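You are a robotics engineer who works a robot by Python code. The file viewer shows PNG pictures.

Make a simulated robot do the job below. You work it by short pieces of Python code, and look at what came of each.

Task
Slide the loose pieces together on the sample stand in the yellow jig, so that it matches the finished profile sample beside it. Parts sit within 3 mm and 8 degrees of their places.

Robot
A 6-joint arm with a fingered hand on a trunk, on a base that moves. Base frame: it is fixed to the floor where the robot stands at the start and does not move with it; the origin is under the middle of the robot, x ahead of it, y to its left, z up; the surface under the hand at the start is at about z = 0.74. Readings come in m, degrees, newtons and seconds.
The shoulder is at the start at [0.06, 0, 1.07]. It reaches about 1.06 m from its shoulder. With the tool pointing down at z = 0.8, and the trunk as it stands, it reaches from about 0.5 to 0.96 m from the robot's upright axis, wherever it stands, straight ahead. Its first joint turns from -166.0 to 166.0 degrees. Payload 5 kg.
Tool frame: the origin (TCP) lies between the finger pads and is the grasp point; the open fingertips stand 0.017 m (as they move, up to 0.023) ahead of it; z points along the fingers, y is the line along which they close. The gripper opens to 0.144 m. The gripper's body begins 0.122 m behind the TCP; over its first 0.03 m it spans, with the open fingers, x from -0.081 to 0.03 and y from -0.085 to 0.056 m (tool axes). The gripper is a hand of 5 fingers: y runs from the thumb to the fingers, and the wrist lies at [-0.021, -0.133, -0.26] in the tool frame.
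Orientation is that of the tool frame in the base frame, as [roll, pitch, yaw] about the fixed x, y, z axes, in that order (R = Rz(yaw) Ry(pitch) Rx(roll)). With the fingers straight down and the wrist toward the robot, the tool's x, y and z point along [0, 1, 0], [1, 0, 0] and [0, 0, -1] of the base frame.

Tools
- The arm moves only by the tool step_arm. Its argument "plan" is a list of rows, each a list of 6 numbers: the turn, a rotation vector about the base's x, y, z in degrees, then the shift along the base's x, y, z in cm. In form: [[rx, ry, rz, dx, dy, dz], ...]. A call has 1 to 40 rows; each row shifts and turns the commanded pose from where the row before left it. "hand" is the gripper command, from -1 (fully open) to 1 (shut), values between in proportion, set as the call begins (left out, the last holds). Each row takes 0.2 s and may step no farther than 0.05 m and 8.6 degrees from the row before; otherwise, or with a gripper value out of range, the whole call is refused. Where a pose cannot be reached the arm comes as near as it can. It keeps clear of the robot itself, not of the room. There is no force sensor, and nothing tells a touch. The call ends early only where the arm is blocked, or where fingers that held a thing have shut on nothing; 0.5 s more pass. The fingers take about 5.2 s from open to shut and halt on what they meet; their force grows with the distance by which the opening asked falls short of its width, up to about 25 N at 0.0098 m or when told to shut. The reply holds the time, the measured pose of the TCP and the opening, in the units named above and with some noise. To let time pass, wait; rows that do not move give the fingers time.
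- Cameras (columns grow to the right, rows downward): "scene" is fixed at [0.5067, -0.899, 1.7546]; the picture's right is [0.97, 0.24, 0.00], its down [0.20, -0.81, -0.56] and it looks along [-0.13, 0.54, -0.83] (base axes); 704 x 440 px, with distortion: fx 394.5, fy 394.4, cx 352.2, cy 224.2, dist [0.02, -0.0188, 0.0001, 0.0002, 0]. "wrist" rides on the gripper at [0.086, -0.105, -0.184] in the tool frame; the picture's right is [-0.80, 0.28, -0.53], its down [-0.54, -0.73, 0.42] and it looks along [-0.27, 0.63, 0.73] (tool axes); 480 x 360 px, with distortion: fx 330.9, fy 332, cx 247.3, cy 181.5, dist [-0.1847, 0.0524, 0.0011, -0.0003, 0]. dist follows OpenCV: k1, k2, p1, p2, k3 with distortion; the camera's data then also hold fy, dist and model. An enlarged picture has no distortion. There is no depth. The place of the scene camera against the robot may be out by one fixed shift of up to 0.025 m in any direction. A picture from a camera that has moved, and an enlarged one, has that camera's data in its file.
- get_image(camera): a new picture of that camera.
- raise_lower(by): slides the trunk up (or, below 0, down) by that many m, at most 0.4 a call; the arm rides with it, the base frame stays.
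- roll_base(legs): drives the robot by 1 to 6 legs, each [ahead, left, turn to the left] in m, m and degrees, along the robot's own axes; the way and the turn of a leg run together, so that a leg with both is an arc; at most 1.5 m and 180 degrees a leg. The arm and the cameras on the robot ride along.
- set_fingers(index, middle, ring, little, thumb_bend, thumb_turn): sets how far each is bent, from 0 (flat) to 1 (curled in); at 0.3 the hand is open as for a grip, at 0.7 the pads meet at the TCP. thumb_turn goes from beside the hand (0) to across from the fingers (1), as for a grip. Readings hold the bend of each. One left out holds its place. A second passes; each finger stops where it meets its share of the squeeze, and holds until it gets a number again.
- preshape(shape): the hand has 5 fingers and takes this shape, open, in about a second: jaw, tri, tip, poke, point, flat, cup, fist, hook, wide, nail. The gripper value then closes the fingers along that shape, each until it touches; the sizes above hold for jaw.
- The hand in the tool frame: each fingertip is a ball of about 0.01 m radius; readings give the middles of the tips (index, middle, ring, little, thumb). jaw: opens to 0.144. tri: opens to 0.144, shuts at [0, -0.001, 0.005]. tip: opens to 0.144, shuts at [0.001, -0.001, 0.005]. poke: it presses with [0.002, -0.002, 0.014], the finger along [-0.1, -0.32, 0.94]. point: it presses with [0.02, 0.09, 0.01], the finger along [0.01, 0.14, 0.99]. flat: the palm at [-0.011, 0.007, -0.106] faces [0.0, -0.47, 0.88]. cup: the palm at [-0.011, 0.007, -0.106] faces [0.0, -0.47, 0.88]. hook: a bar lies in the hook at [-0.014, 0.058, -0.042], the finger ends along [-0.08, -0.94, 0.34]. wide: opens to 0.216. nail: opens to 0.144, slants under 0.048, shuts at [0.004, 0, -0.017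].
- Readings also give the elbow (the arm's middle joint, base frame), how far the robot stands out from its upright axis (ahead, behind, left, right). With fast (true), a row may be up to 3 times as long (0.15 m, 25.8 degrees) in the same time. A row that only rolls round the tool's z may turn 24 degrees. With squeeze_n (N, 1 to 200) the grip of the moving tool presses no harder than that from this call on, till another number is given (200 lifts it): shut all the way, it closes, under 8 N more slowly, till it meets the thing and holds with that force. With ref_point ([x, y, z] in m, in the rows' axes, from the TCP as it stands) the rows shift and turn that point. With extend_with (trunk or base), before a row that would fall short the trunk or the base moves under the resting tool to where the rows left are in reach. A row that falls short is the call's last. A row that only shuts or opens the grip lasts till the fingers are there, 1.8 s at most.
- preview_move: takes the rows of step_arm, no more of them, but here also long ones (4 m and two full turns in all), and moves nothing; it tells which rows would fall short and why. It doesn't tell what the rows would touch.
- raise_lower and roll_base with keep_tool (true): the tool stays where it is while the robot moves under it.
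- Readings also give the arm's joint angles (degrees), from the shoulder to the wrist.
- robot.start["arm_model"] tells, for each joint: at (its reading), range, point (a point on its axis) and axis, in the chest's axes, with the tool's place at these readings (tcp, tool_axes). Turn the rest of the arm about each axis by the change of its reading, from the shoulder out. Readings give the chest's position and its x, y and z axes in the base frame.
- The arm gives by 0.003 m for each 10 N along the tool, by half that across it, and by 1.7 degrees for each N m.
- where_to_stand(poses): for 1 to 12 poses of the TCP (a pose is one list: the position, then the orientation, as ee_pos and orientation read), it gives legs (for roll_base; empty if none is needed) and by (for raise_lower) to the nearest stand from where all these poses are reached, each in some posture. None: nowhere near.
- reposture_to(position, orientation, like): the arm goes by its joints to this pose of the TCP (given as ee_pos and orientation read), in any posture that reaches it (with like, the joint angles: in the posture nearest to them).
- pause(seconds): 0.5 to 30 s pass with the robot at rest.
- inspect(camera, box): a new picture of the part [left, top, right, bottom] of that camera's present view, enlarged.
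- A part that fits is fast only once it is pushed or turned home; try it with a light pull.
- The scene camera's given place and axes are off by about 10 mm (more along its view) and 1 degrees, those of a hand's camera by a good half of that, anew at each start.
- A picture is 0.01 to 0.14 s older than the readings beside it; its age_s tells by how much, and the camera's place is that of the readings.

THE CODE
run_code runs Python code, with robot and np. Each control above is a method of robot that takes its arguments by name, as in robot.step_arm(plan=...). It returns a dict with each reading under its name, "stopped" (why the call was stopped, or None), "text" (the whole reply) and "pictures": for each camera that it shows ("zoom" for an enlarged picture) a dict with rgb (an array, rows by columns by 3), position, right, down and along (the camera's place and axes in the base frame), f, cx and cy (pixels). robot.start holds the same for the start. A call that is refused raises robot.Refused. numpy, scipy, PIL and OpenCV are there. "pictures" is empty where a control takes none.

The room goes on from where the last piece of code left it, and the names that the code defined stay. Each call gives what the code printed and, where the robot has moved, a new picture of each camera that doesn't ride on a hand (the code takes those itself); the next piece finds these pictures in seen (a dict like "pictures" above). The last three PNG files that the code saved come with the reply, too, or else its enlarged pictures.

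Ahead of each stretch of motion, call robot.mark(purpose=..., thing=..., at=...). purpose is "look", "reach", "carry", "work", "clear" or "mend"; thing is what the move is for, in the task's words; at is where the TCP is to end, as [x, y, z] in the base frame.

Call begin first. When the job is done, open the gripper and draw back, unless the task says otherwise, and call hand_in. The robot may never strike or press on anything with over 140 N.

Request:
begin()

```text
The code runs in /workdir/runs/start0.
time_s: 0.0
ee_pos: [0.4445, -0.4614, 0.975]
orientation: [-179.9, 0.0, 90.0]
grip_width: 0.1437
shape: jaw
bend: [0.3, 0.3, 0.3, 0.3, 0.3, 0.97]
fingertips: [[0.0091, 0.0806, 0.0051], [-0.0161, 0.0817, 0.0053], [-0.0395, 0.0834, -0.0003], [-0.0612, 0.0797, -0.0256], [0.0007, -0.0831, 0.0028]]
joint angles: [62.4, 20.4, 0.0, 96.6, 25.8, 61.2, -102.3]
elbow: [0.1352, -0.1437, 1.3896]
trunk travel left (down, up): [-0.479, 0.111]
robot x, y, heading: [-0.0027, -0.0023, -0.2]
stands out: [0.553, 0.319, 0.319, 0.55]
chest position: [0.002, -0.0009, 1.0694]
chest axes: [[1.0, 0.0, -0.0005], [0.0, 1.0, 0.001], [0.0005, -0.001, 1.0]]
at 0 s; pictures: scene
```

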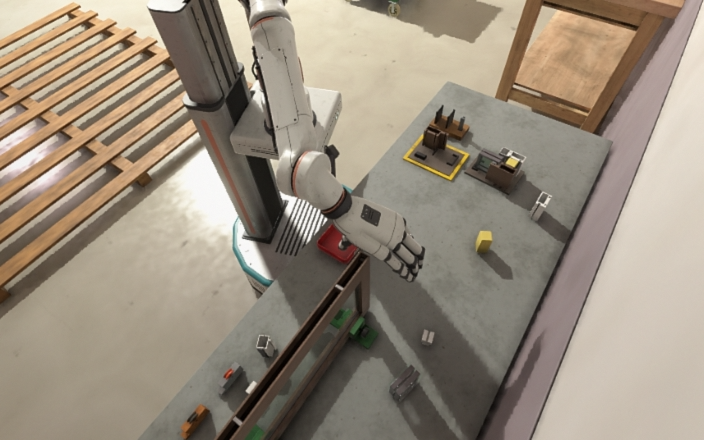

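```python
print(robot.start.keys())
print({k:v for k,v in robot.start.items() if k not in('pictures','text')})
from PIL import Image
def sv(p,name):
    Image.fromarray(p['rgb']).save(name)
r=robot.inspect(camera='scene',box=[390,90,570,230]); p=r['pictures']['zoom']; print({k:v for k,v in p.items() if k!='rgb'}, p['rgb'].shape)
sv(p,'a.png')
r=robot.inspect(camera='scene',box=[395,115,480,190]); sv(r['pictures']['zoom'],'b.png')
r=robot.inspect(camera='scene',box=[455,130,540,205]); sv(r['pictures']['zoom'],'c.png')
```

```text
dict_keys(['stopped', 'text', 'time_s', 'ee_pos', 'orientation', 'grip_width', 'shape', 'bend', 'fingertips', 'joint angles', 'elbow', 'trunk travel left (down, up)', 'robot x, y, heading', 'stands out', 'chest position', 'chest axes', 'pictures', 'arm_model'])
{'stopped': None, 'time_s': 0.0, 'ee_pos': [0.4445, -0.4614, 0.975], 'orientation': [-179.9, 0.0, 90.0], 'grip_width': 0.1437, 'shape': 'jaw', 'bend': [0.3, 0.3, 0.3, 0.3, 0.3, 0.97], 'fingertips': [[0.0091, 0.0806, 0.0051], [-0.0161, 0.0817, 0.0053], [-0.0395, 0.0834, -0.0003], [-0.0612, 0.0797, -0.0256], [0.0007, -0.0831, 0.0028]], 'joint angles': [62.4, 20.4, 0.0, 96.6, 25.8, 61.2, -102.3], 'elbow': [0.1352, -0.1437, 1.3896], 'trunk travel left (down, up)': [-0.479, 0.111], 'robot x, y, heading': [-0.0027, -0.0023, -0.2], 'stands out': [0.553, 0.319, 0.319, 0.55], 'chest position': [0.002, -0.0009, 1.0694], 'chest axes': [[1.0, 0.0, -0.0005], [0.0, 1.0, 0.001], [0.0005, -0.001, 1.0]], 'arm_model': {'at': [62.39, 20.39, 0.0, 96.6, 25.84, 61.21, -102.34], 'range': [[-164.0, 164.0], [-84.0, 118.0], [0.0, 0.0], [2.0, 147.0], [-164.0, 164.0], [-164.0, 164.0], [-172.0, 172.0]], 'point': [[0.0596, 0.0009, -0.1714], [0.0595, 0.001, 0.0003], [0.0766, -0.0316, 0.0998], [0.1335, -0.1404, 0.3184],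 [0.1959, -0.2598, 0.2938], [0.3112, -0.4802, 0.1674], [0.3533, -0.4803, 0.1115]], 'axis': [[0.0005, -0.001, -1.0], [0.8861, 0.4634, 0.0], [0.0, 0.0, 0.0], [0.8861, 0.4634, 0.0], [0.4131, -0.79, -0.453], [0.9765, -0.1854, 0.1098], [0.6018, -0.0011, -0.7986]], 'slides': [False, False, False, False, False, False, False], 'tcp': [0.4445, -0.4593, -0.0928], 'tool_axes': [[0.0004, 1.0, -0.001], [1.0, -0.0004, 0.0], [0.0, -0.001, -1.0]]}}
{'position': array([ 0.5067, -0.899 ,  1.7546]), 'right': array([0.9711, 0.2388, 0.    ]), 'down': array([ 0.1981, -0.8056, -0.5583]), 'along': array([-0.1333,  0.5422, -0.8296]), 'f': 1246.5, 'cx': -50.2, 'cy': 423.2, 'age_s': 0.056} (442, 704, 3)
at 0 s; pictures: a.png, b.png, c.png
```

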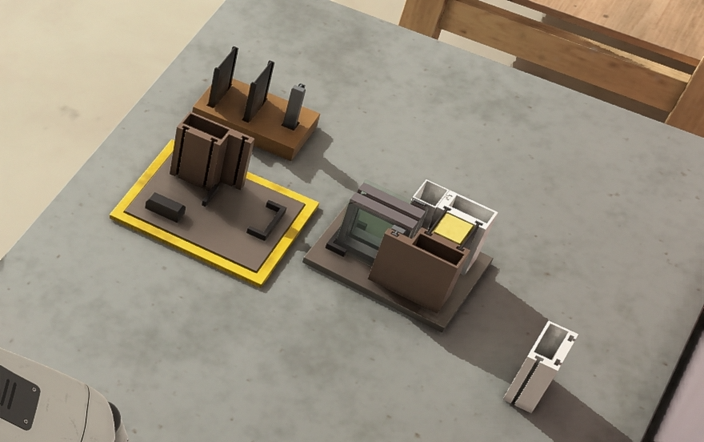

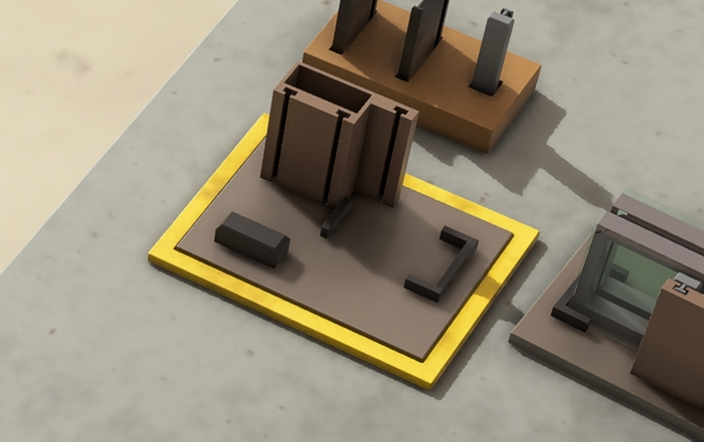

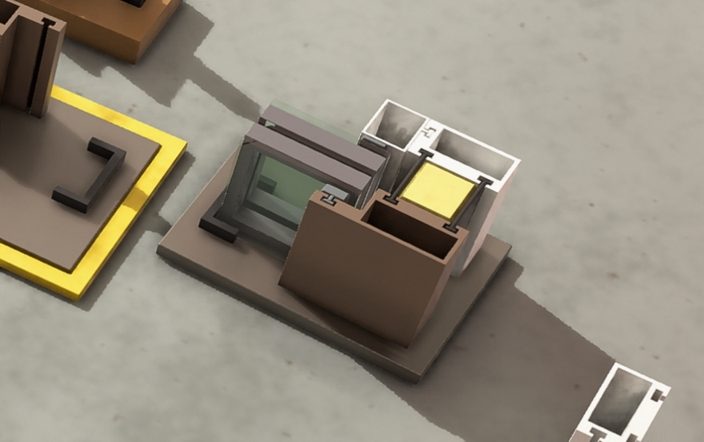

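```python
def zoom(box,name,cam='scene'):
    r=robot.inspect(camera=cam,box=box); p=r['pictures']['zoom']; sv(p,name); return p
Z={}
Z['a']=zoom([450,175,580,285],'a.png')
Z['b']=zoom([315,290,460,420],'b.png')
Z['c']=zoom([165,315,310,440],'c.png')
```

```text
at 0 s; pictures: a.png, b.png, c.png
```

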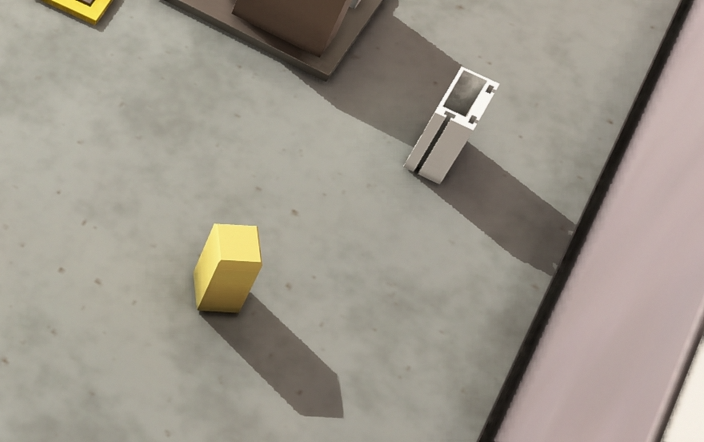

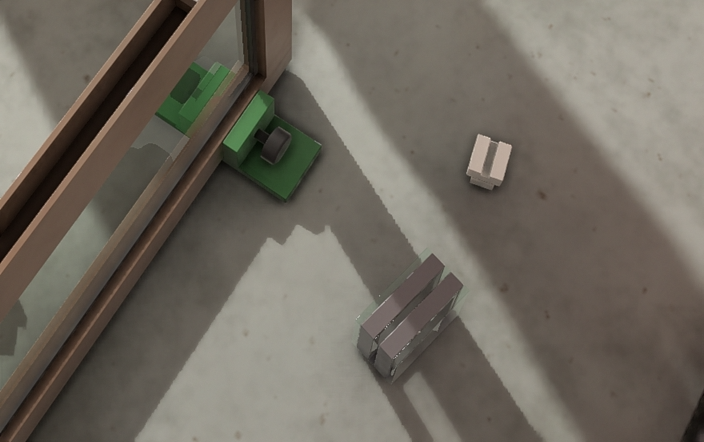

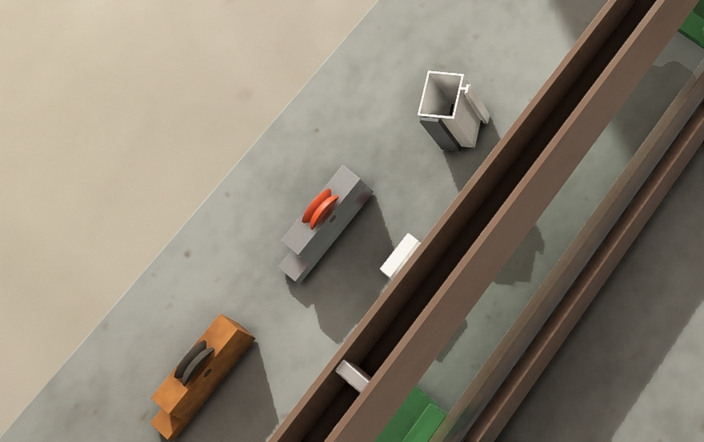

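```python
import cv2
def zz(cx,cy,w,name,cam='scene',up=1):
    h=w*(440/704 if cam=='scene' else 0.75)
    r=robot.inspect(camera=cam,box=[cx-w/2,cy-h/2,cx+w/2,cy+h/2]); p=r['pictures']['zoom']
    im=p['rgb']
    if up!=1: im=cv2.resize(im,None,fx=up,fy=up,interpolation=cv2.INTER_CUBIC)
    Image.fromarray(im).save(name); print(name,p['f'],p['cx'],p['cy'],p['rgb'].shape); return p
Z['samp']=zz(503,166,64,'a.png',up=2)
Z['jig']=zz(438,150,80,'b.png',up=2)
Z['rack']=zz(448,122,64,'c.png',up=2)
```

```text
a.png 4358.9 -1308.8 862.3 (442, 704, 3)
b.png 3481.6 -404.0 874.5 (442, 704, 3)
c.png 4356.5 -703.2 1346.6 (442, 704, 3)
at 0 s; pictures: a.png, b.png, c.png
```

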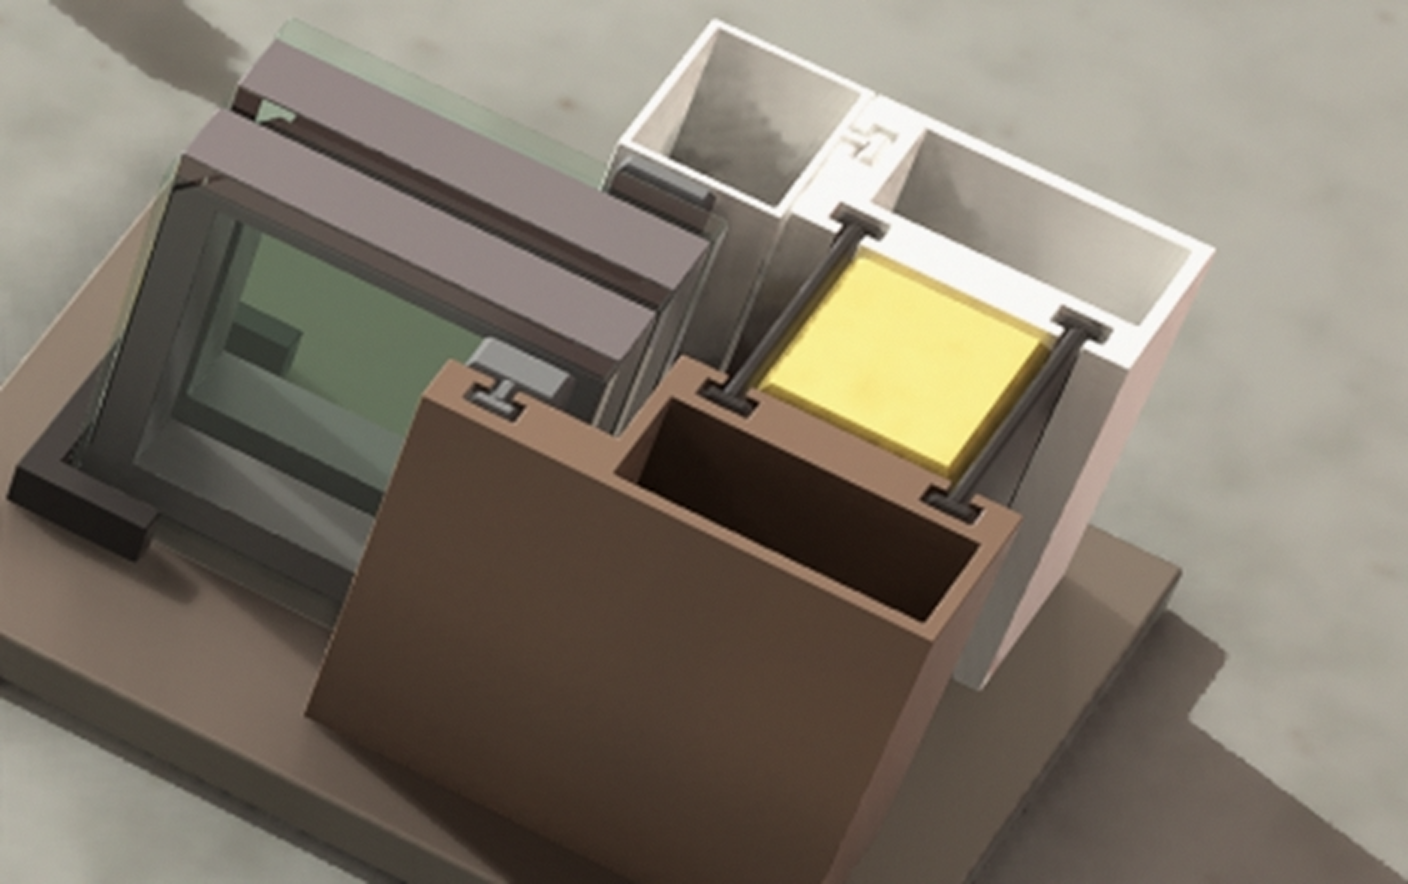

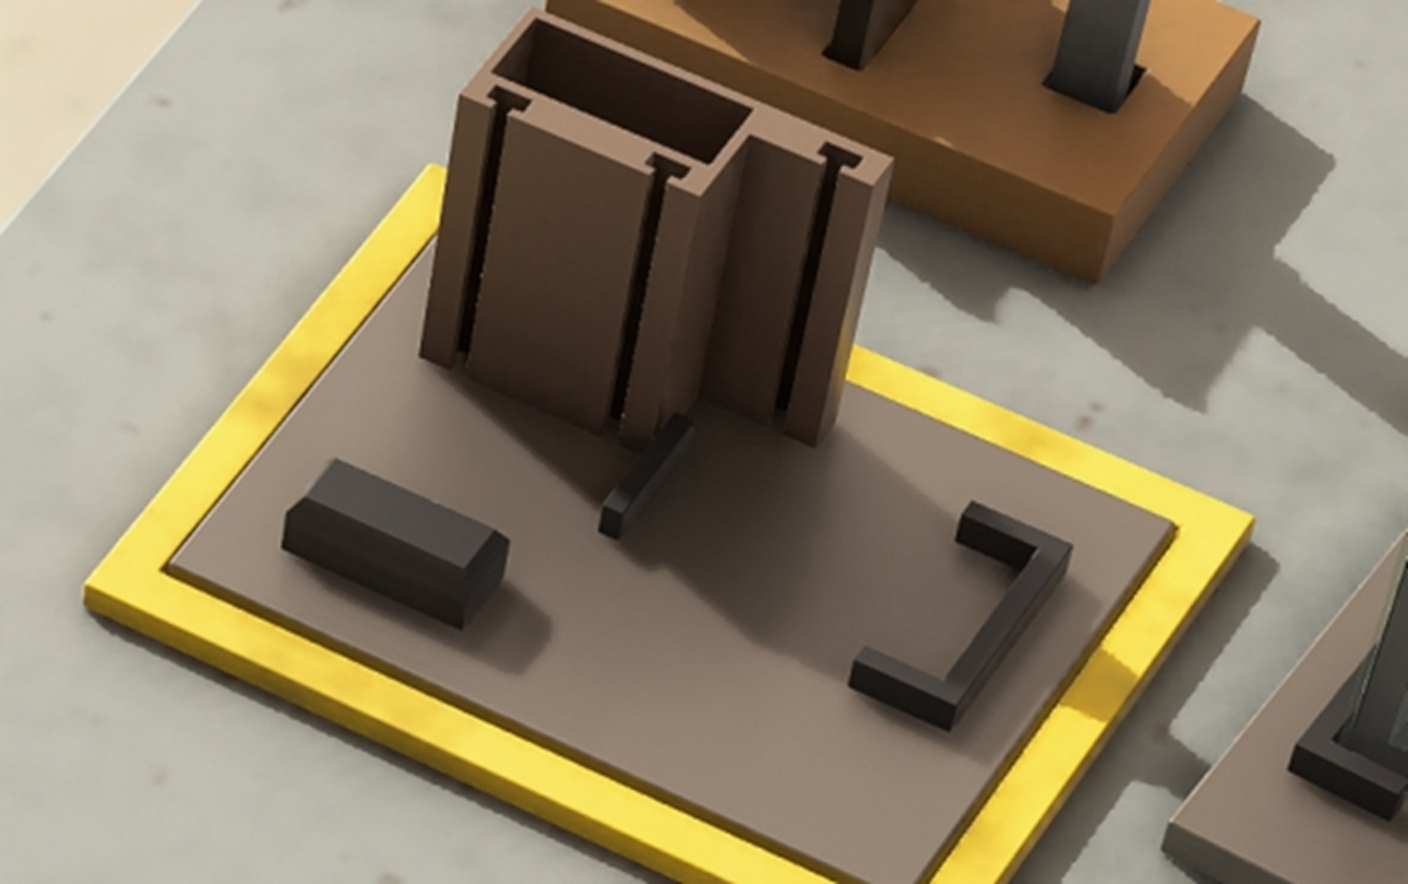

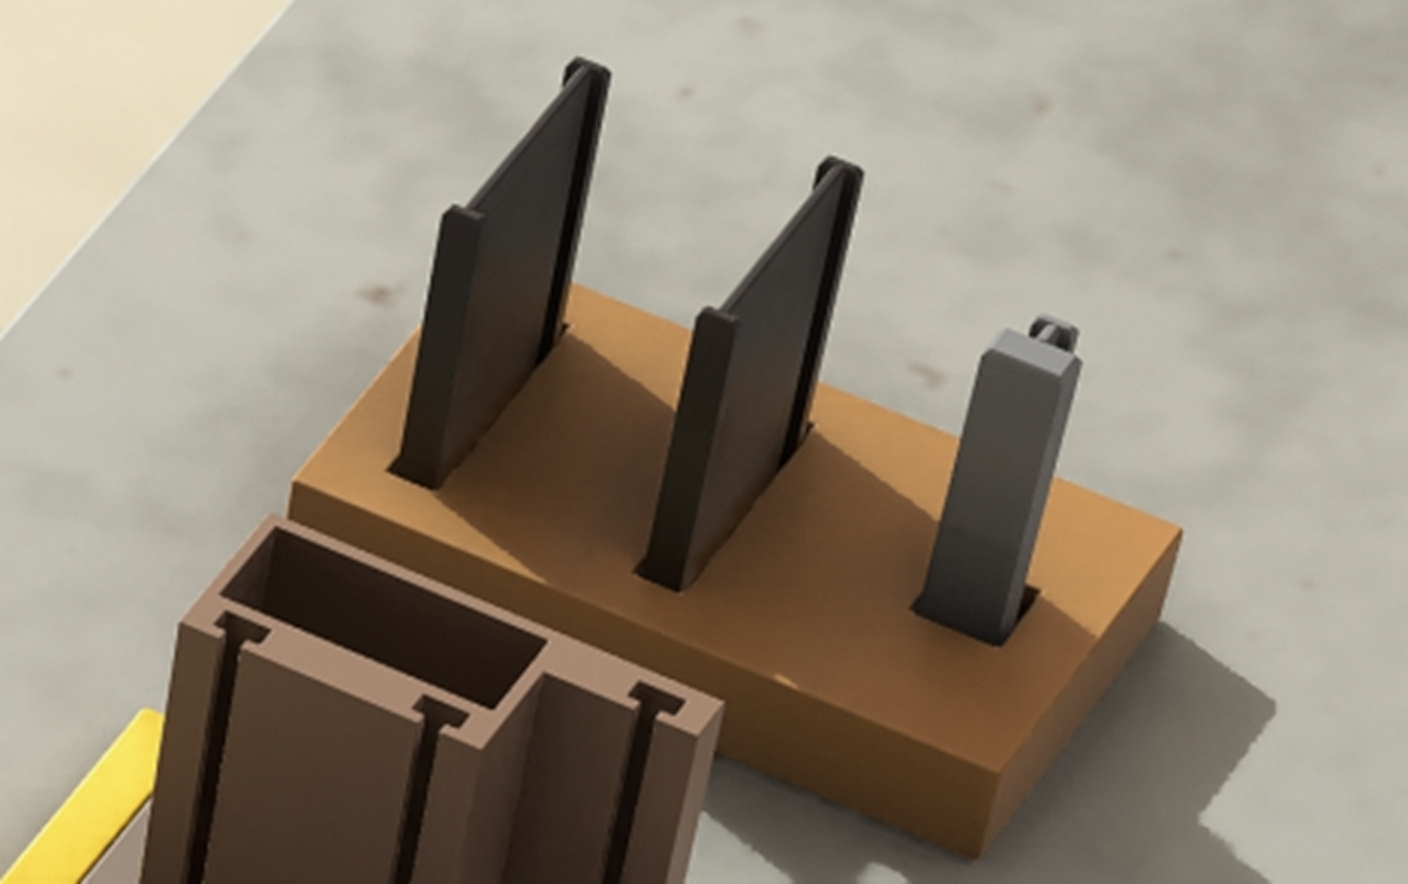

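```python
Z['shell']=zz(541,206,64,'a.png',up=2)
Z['glass']=zz(404,383,72,'b.png',up=2)
Z['bead']=zz(265,346,56,'c.png',up=2)
```

```text
a.png 4367.8 -1730.3 421.6 (442, 704, 3)
b.png 3865.8 -153.9 -1330.7 (442, 704, 3)
c.png 4975.2 1449.1 -1311.5 (442, 704, 3)
at 0 s; pictures: a.png, b.png, c.png
```

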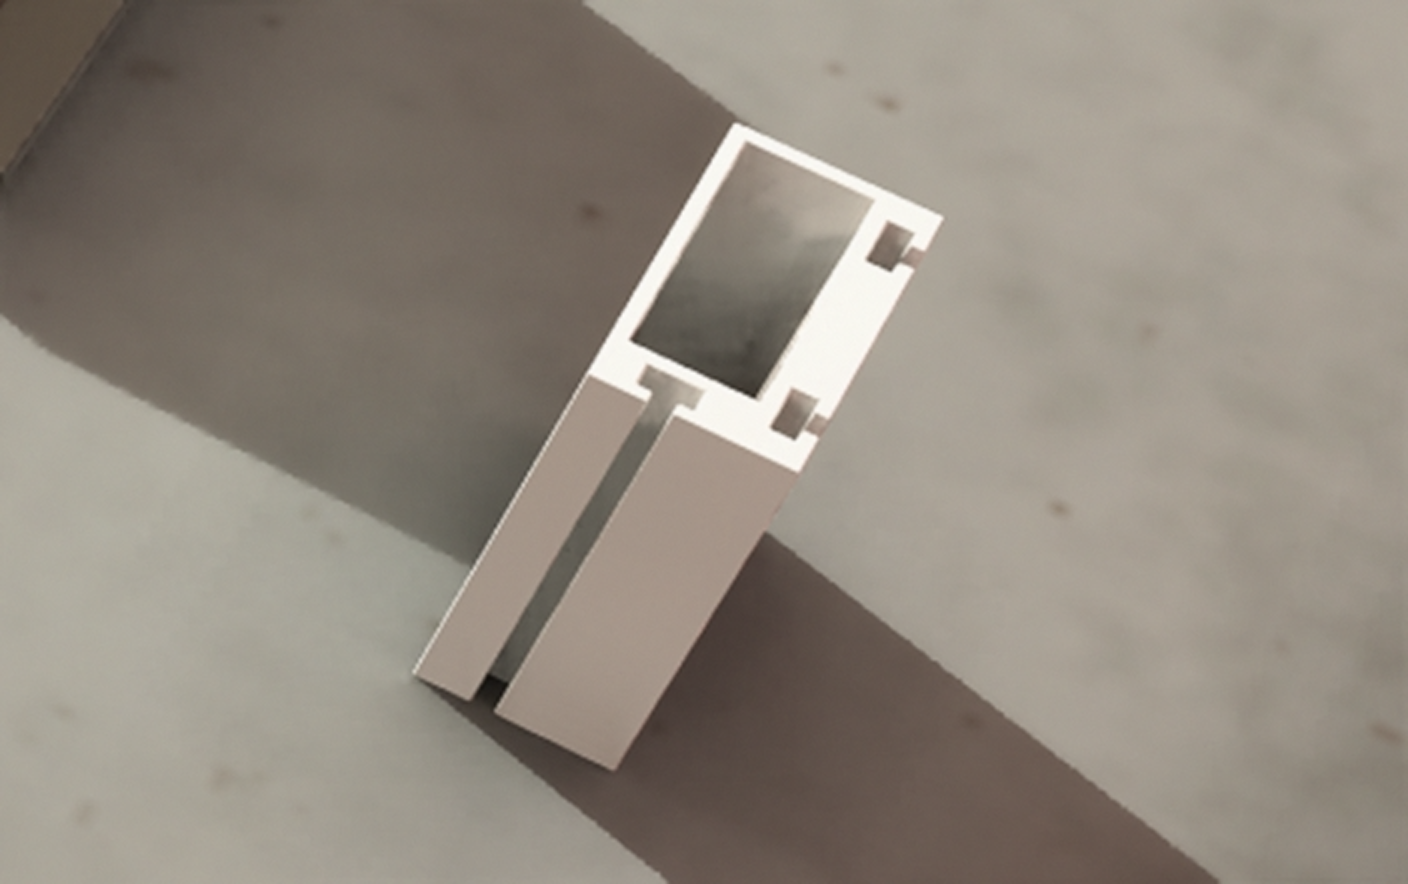

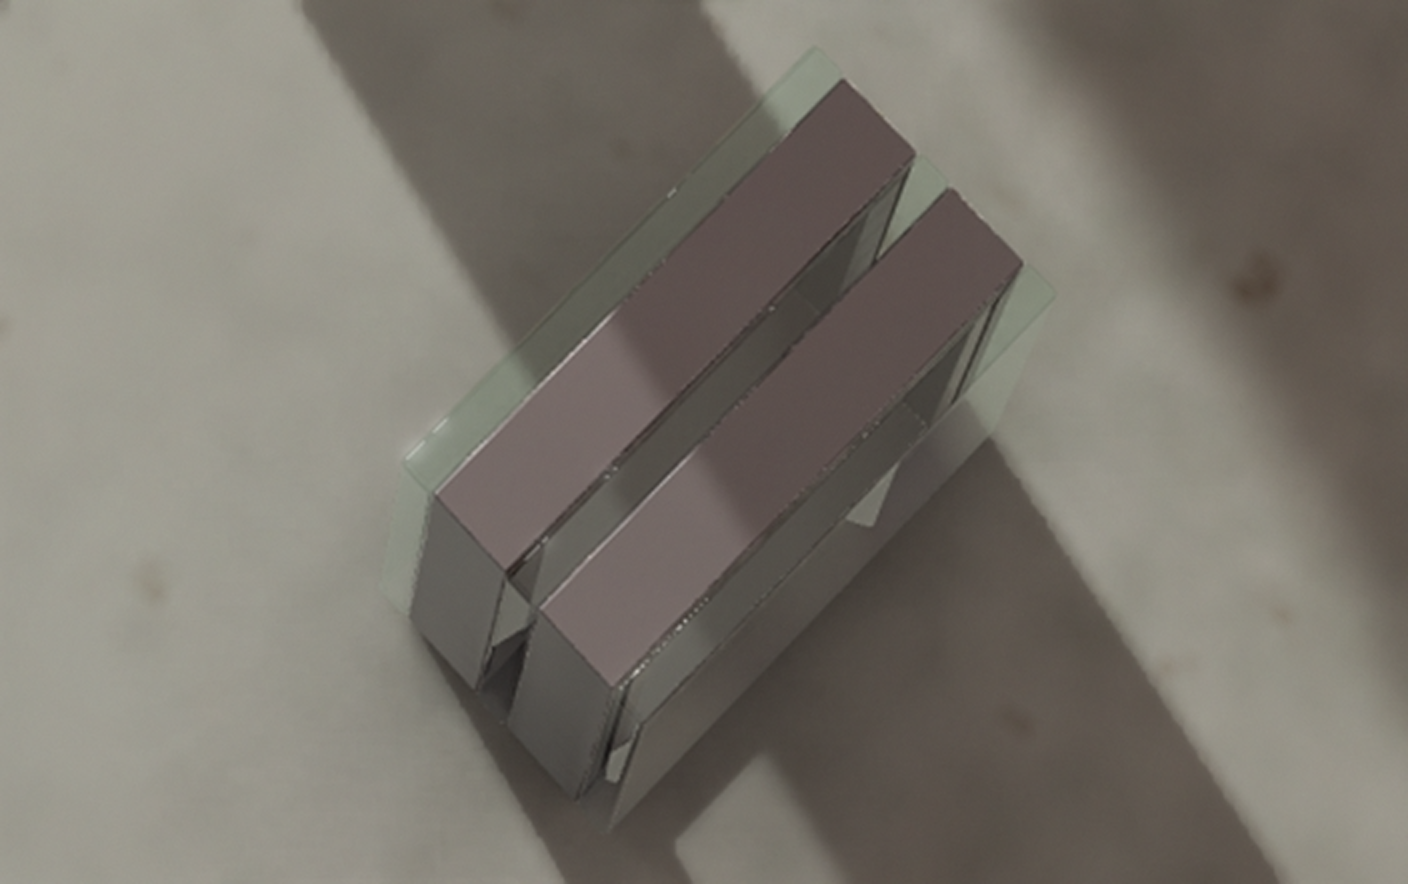

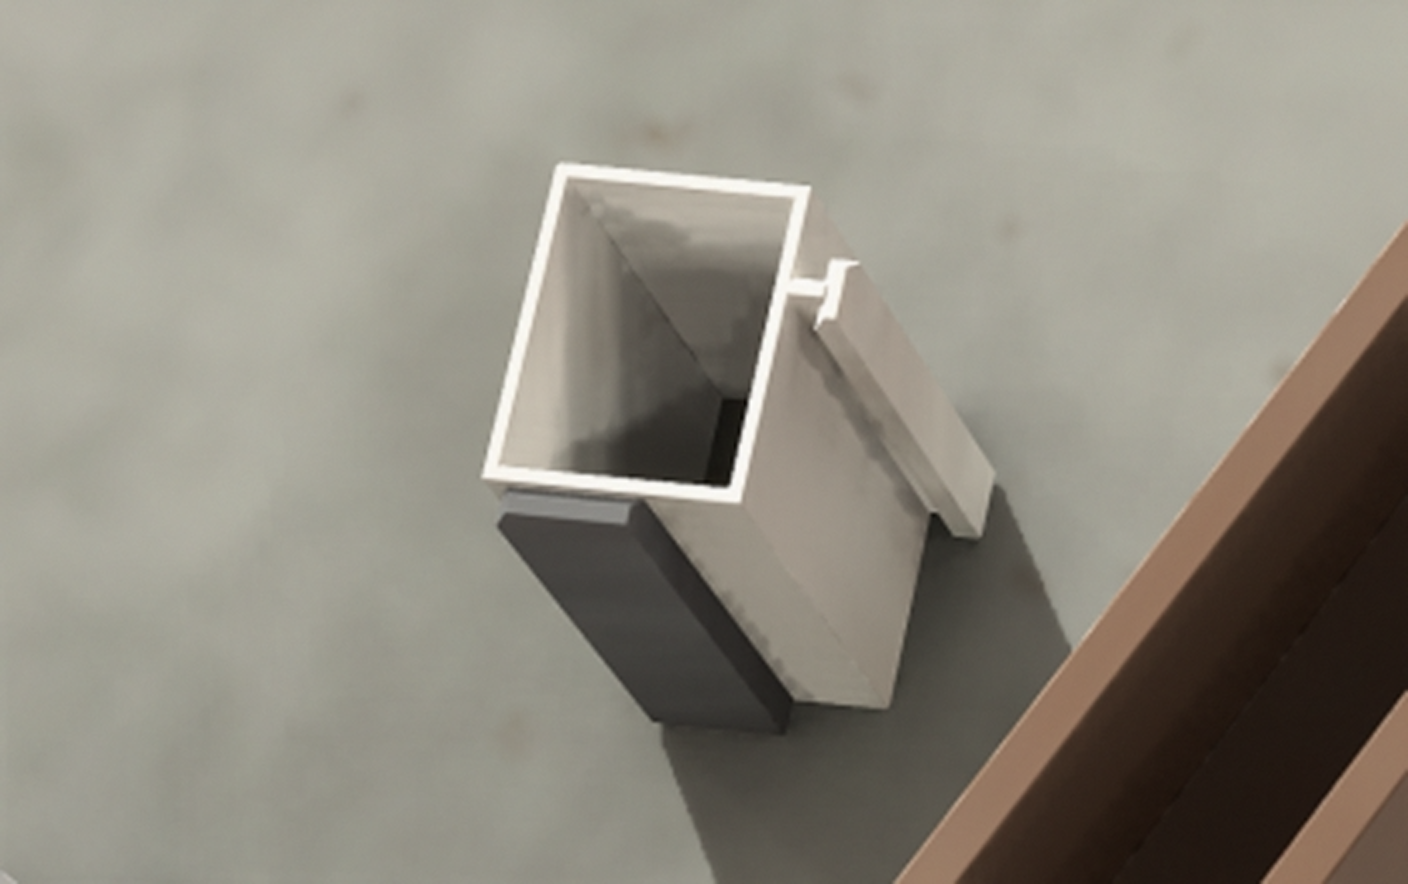

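```python
Z['foam']=zz(484,241,56,'a.png',up=2)
Z['tray']=zz(345,250,110,'b.png',up=2)
r=robot.get_image(camera='wrist'); W0=r['pictures']['wrist']; print({k:v for k,v in W0.items() if k!='rgb'}); print(r['text'])
Image.fromarray(cv2.resize(W0['rgb'],None,fx=2,fy=2,interpolation=cv2.INTER_CUBIC)).save('c.png')
```

```text
a.png 4980.2 -1307.7 9.2 (442, 704, 3)
b.png 2524.6 397.9 55.7 (442, 704, 3)
{'position': array([ 0.3399, -0.3751,  1.1601]), 'right': array([ 0.2841, -0.7974,  0.5323]), 'down': array([-0.726 , -0.5416, -0.4238]), 'along': array([ 0.6263, -0.266 , -0.7328]), 'f': 330.9, 'cx': 247.3, 'cy': 181.5, 'fy': 332.0, 'dist': array([-0.1847,  0.0524,  0.0011, -0.0003,  0.    ]), 'model': 'radial', 'age_s': 0.051}
taken
at 0 s; pictures: a.png, b.png, c.png
```

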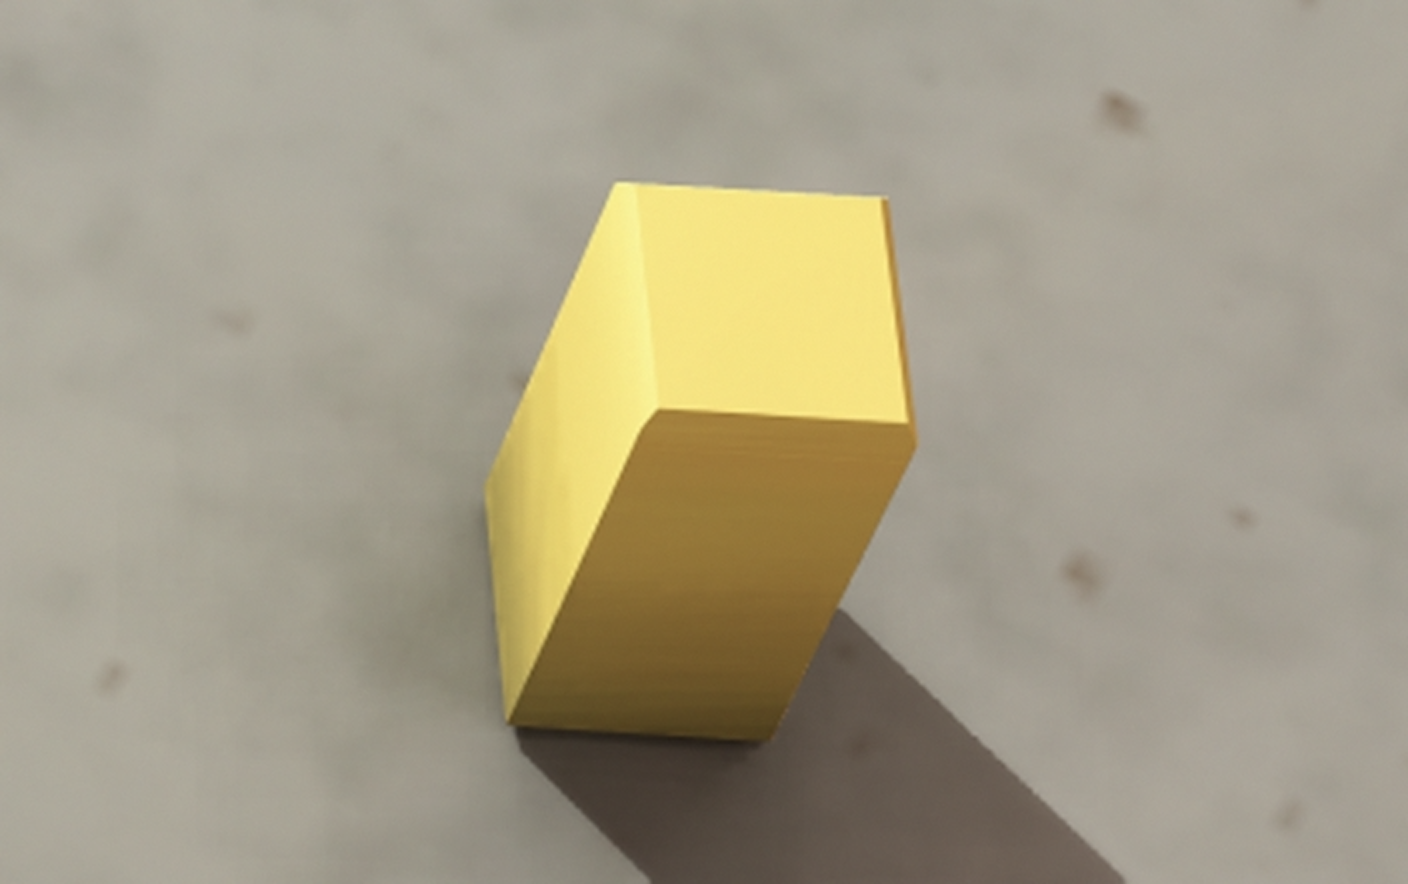

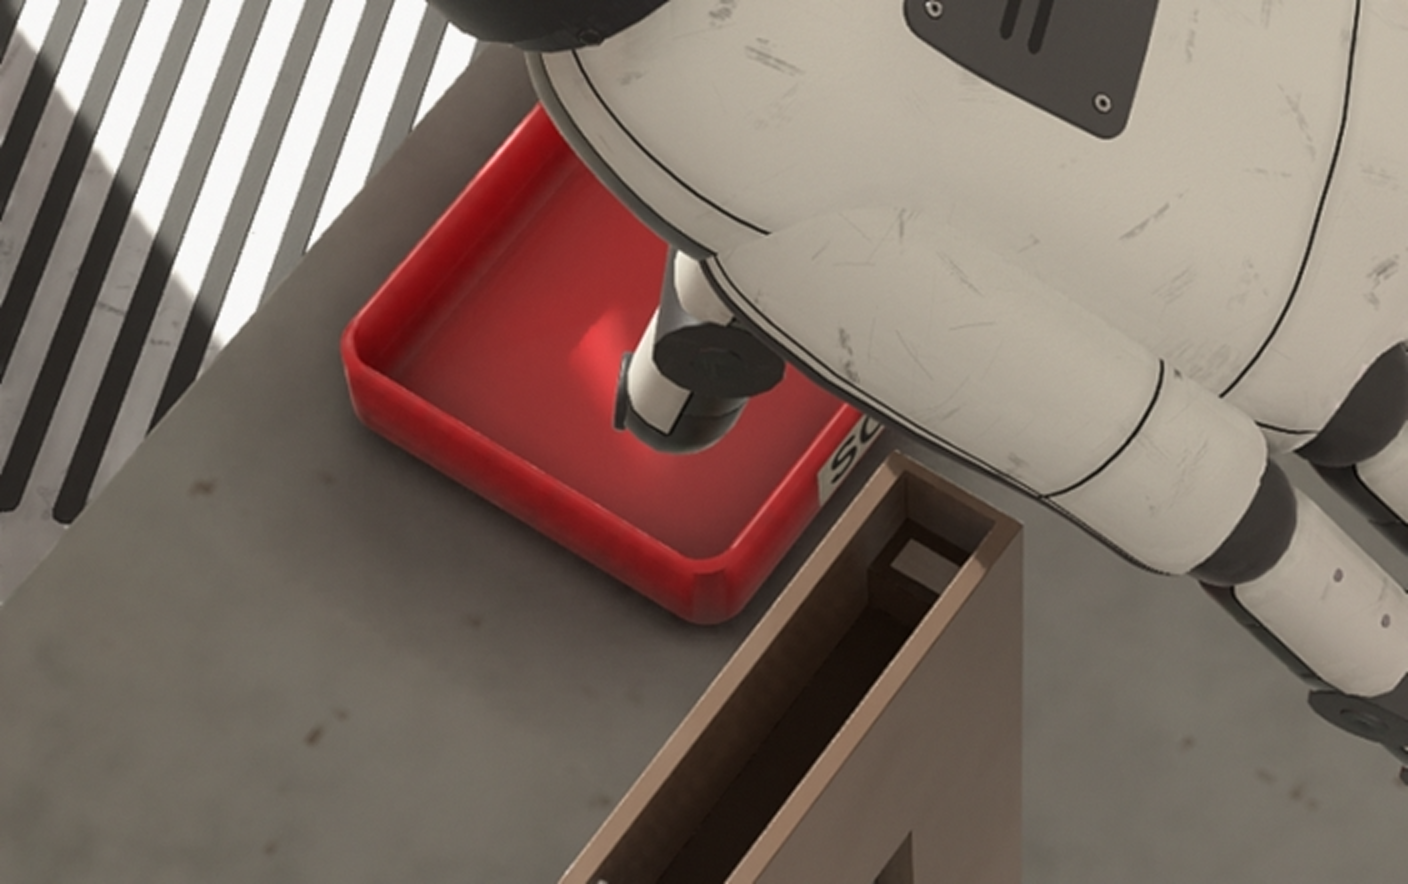

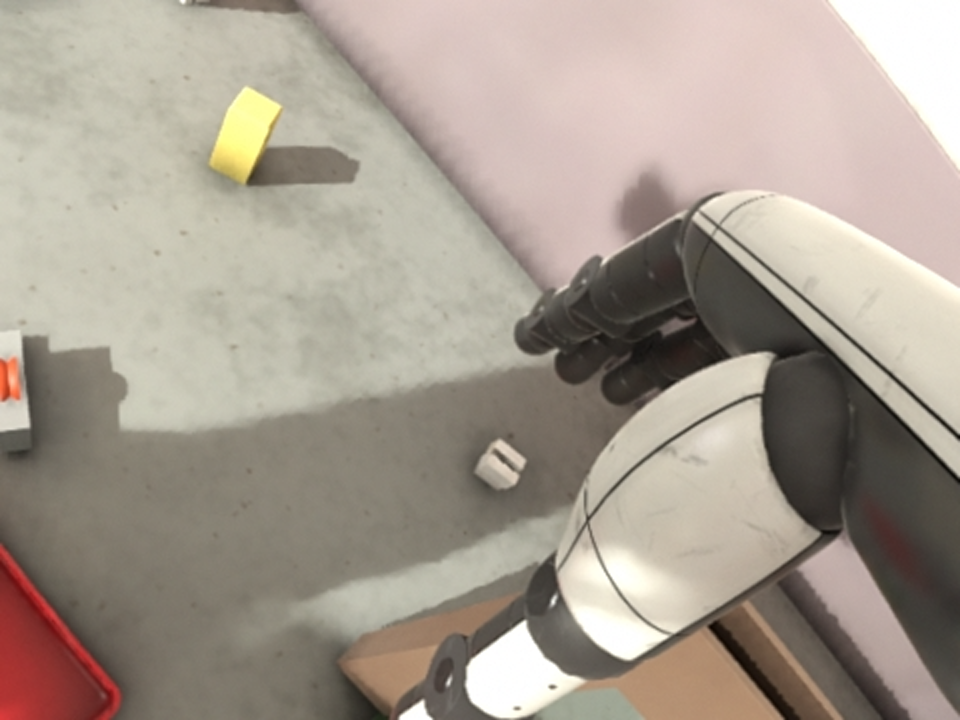

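```python
from scipy.spatial.transform import Rotation as Rot
from scipy.optimize import least_squares
np.set_printoptions(precision=4,suppress=True,linewidth=150)
def ray(p,u,v,up=1):
    if up!=1: u=(u+0.5)/up-0.5; v=(v+0.5)/up-0.5
    if 'dist' in p:
        K=np.array([[p['f'],0,p['cx']],[0,p['fy'],p['cy']],[0,0,1]])
        x,y=cv2.undistortPoints(np.array([[[u,v]]],float),K,np.array(p['dist']))[0,0]
    else: x,y=(u-p['cx'])/p['f'],(v-p['cy'])/p['f']
    d=np.array(p['along'])+x*np.array(p['right'])+y*np.array(p['down'])
    return np.array(p['position']),d/np.linalg.norm(d)
def onz(p,u,v,z,up=1):
    o,d=ray(p,u,v,up); return o+d*(z-o[2])/d[2]
def proj(p,X,up=1):
    X=np.atleast_2d(X)-p['position']; z=X@p['along']; x=X@p['right']/z; y=X@p['down']/z
    if 'dist' in p:
        k1,k2,p1,p2,k3=p['dist']; r2=x*x+y*y; g=1+k1*r2+k2*r2*r2
        x,y=x*g+2*p1*x*y+p2*(r2+2*x*x), y*g+p1*(r2+2*y*y)+2*p2*x*y
    uv=np.c_[x*p['f']+p['cx'],y*p.get('fy',p['f'])+p['cy']]
    return (uv+0.5)*up-0.5
def height(p,bot,top,z0,up=1):
    B=onz(p,*bot,z0,up); o,d=ray(p,*top,up)
    t=(B[:2]-o[:2])@d[:2]/(d[:2]@d[:2]); T=o+t*d
    return B,T
S0=robot.start['pictures']['scene']
print('table edge', [onz(S0,*q,0.74) for q in [(447,82),(612,141),(140,437),(482,437)]])
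print('shell',height(Z['shell'],(612,771),(799,471),0.74,2),height(Z['shell'],(413,675),(587,373),0.74,2))
print('foam',height(Z['foam'],(510,722),(645,425),0.74,2))
print('bead',height(Z['bead'],(889,709),(741,502),0.74,2))
print('glass',height(Z['glass'],(577,799),(614,686),0.74,2),height(Z['glass'],(476,690),(506,571),0.74,2))
print('jig',height(Z['jig'],(84,607),(84,588),0.74,2))
print('brown',height(Z['jig'],(420,355),(460,95),0.75,2),height(Z['jig'],(818,446),(869,190),0.75,2))
print('rack',height(Z['rack'],(978,858),(998,771),0.74,2))
print('sash',height(S0,(366,312),(369,258),0.74))
```

```text
table edge [array([0.552 , 0.5351, 0.74  ]), array([1.1633, 0.3366, 0.74  ]), array([ 0.0155, -0.9152,  0.74  ]), array([ 0.768 , -0.7301,  0.74  ])]
shell (array([ 0.8975, -0.087 ,  0.74  ]), array([ 0.8958, -0.0862,  0.8095])) (array([ 0.8703, -0.0767,  0.74  ]), array([ 0.8684, -0.0759,  0.8094]))
foam (array([ 0.7231, -0.2449,  0.74  ]), array([ 0.7213, -0.2443,  0.8048]))
bead (array([ 0.2441, -0.6752,  0.74  ]), array([ 0.2429, -0.6766,  0.8134]))
glass (array([ 0.5691, -0.7025,  0.74  ]), array([ 0.5672, -0.702 ,  0.8035])) (array([ 0.5549, -0.6933,  0.74  ]), array([ 0.5529, -0.6928,  0.8042]))
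jig (array([0.4497, 0.0702, 0.74  ]), array([0.4491, 0.0701, 0.7453]))
brown (array([0.5042, 0.1446, 0.75  ]), array([0.5019, 0.1446, 0.8187])) (array([0.5847, 0.1384, 0.75  ]), array([0.5814, 0.1386, 0.8175]))
rack (array([0.6359, 0.2086, 0.74  ]), array([0.6348, 0.2088, 0.7588]))
sash (array([ 0.4479, -0.5039,  0.74  ]), array([ 0.4455, -0.5043,  1.0381]))
at 0 s; pictures: none, as the robot has not moved
```

```python
import time,datetime; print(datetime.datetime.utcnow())
t=time.time()
Z['sash']=zz(350,295,150,'a.png',up=2)
print(time.time()-t)
Z['wsash']=zz(310,285,300,'b.png',cam='wrist',up=3)
Z['sash2']=zz(300,350,288,'c.png',up=2)
```

```text
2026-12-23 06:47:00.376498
a.png 1852.8 362.3 -111.3 (442, 704, 3)
1.217350959777832
Traceback (most recent call last):
  File "code7", line 5, in <module>
    Z['wsash']=zz(310,285,300,'b.png',cam='wrist',up=3)
               ~~^^^^^^^^^^^^^^^^^^^^^^^^^^^^^^^^^^^^^^
  File "code3", line 4, in zz
    r=robot.inspect(camera=cam,box=[cx-w/2,cy-h/2,cx+w/2,cy+h/2]); p=r['pictures']['zoom']
Refused: 397.5 is not a number from 0 to 360
at 0 s; pictures: a.png
```

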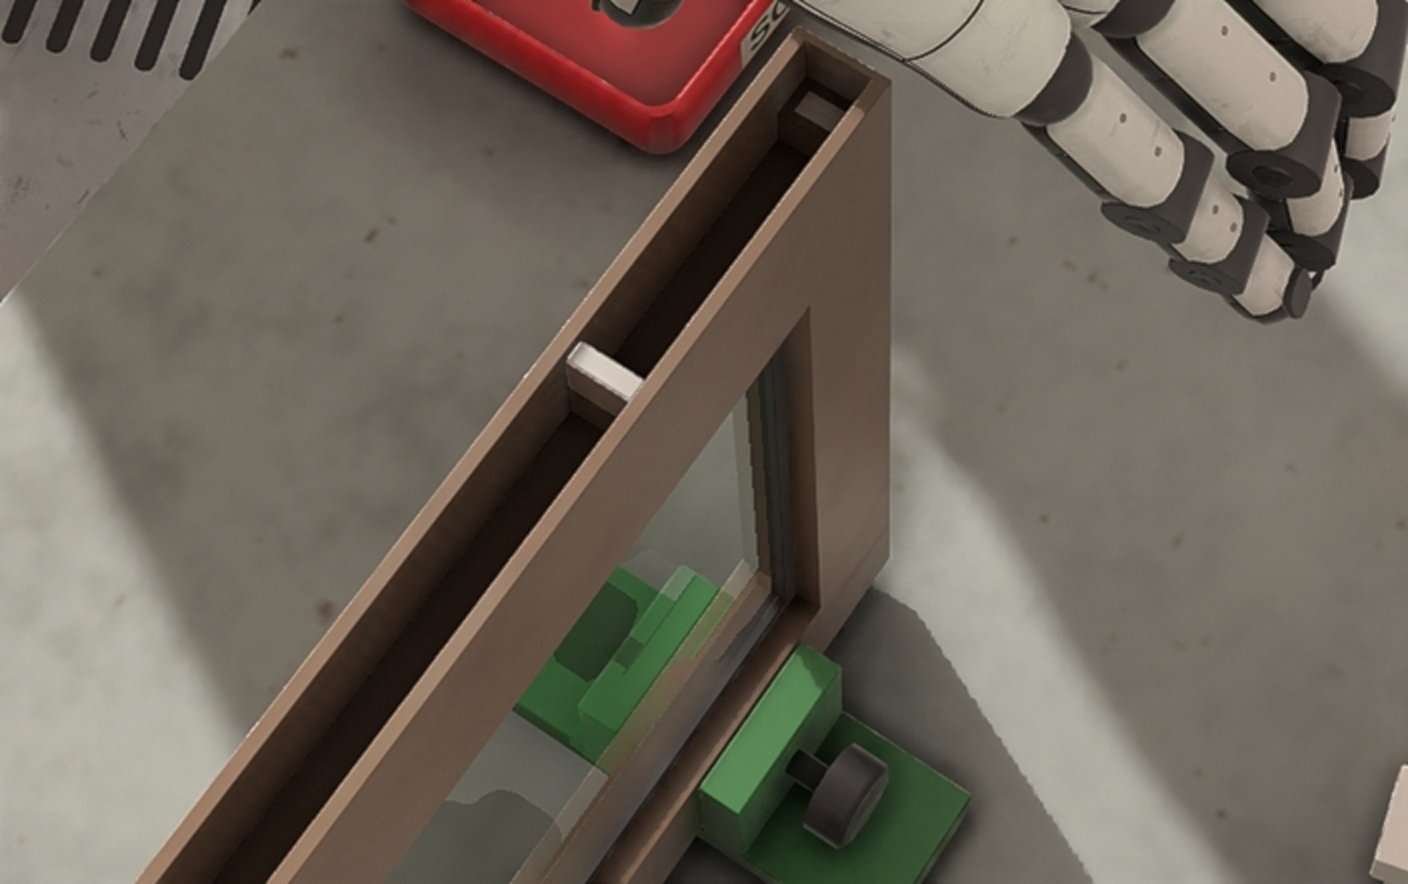

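```python
SZ={'scene':(704,440),'wrist':(480,360)}
def grab(cx,cy,w,cam='scene',n=1):
    W,H=SZ[cam]; h=w*H/W
    cx=min(max(cx,w/2),W-w/2); cy=min(max(cy,h/2),H-h/2)
    ps=[robot.inspect(camera=cam,box=[float(cx-w/2),float(cy-h/2),float(cx+w/2),float(cy+h/2)])['pictures']['zoom'] for i in range(n)]
    p=dict(ps[0])
    if n>1:
        p['rgb']=np.mean([q['rgb'] for q in ps],0).round().astype(np.uint8)
        for k in('position','right','down','along'): p[k]=np.mean([q[k] for q in ps],0)
    p['cam']=cam
    return p
def show(p,name,up=2,gamma=1):
    im=p['rgb'] if isinstance(p,dict) else p
    if gamma!=1: im=(255*(im/255.)**gamma).astype(np.uint8)
    if up!=1: im=cv2.resize(im,None,fx=up,fy=up,interpolation=cv2.INTER_CUBIC)
    if name: Image.fromarray(im).save(name)
    return im
def zz(cx,cy,w,name,cam='scene',up=2,gamma=1,n=1):
    p=grab(cx,cy,w,cam,n); show(p,name,up,gamma); return p
Z['wsash']=zz(310,285,300,'b.png',cam='wrist',up=2)
print({k:v for k,v in Z['wsash'].items() if k!='rgb'},Z['wsash']['rgb'].shape)
for i in range(5):
    r=robot.get_image(camera='wrist'); p=r['pictures']['wrist']; print(p['position'],p['right'],p['along'],[k for k in r])
Z['sash2']=zz(300,350,288,'c.png',up=2)
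```

```text
{'position': array([ 0.3399, -0.3751,  1.1601]), 'right': array([ 0.2841, -0.7974,  0.5323]), 'down': array([-0.726 , -0.5416, -0.4238]), 'along': array([ 0.6263, -0.266 , -0.7328]), 'f': 468.1, 'cx': 134.1, 'cy': 71.5, 'age_s': 0.051, 'cam': 'wrist'} (358, 480, 3)
[ 0.3399 -0.3751  1.1601] [ 0.2841 -0.7974  0.5323] [ 0.6263 -0.266  -0.7328] ['stopped', 'text', 'taken', 'pictures']
[ 0.3399 -0.3751  1.1601] [ 0.2841 -0.7974  0.5323] [ 0.6263 -0.266  -0.7328] ['stopped', 'text', 'taken', 'pictures']
[ 0.3399 -0.3751  1.1601] [ 0.2841 -0.7974  0.5323] [ 0.6263 -0.266  -0.7328] ['stopped', 'text', 'taken', 'pictures']
[ 0.3399 -0.3751  1.1601] [ 0.2841 -0.7974  0.5323] [ 0.6263 -0.266  -0.7328] ['stopped', 'text', 'taken', 'pictures']
[ 0.3399 -0.3751  1.1601] [ 0.2841 -0.7974  0.5323] [ 0.6263 -0.266  -0.7328] ['stopped', 'text', 'taken', 'pictures']
at 0 s; pictures: b.png, c.png
```

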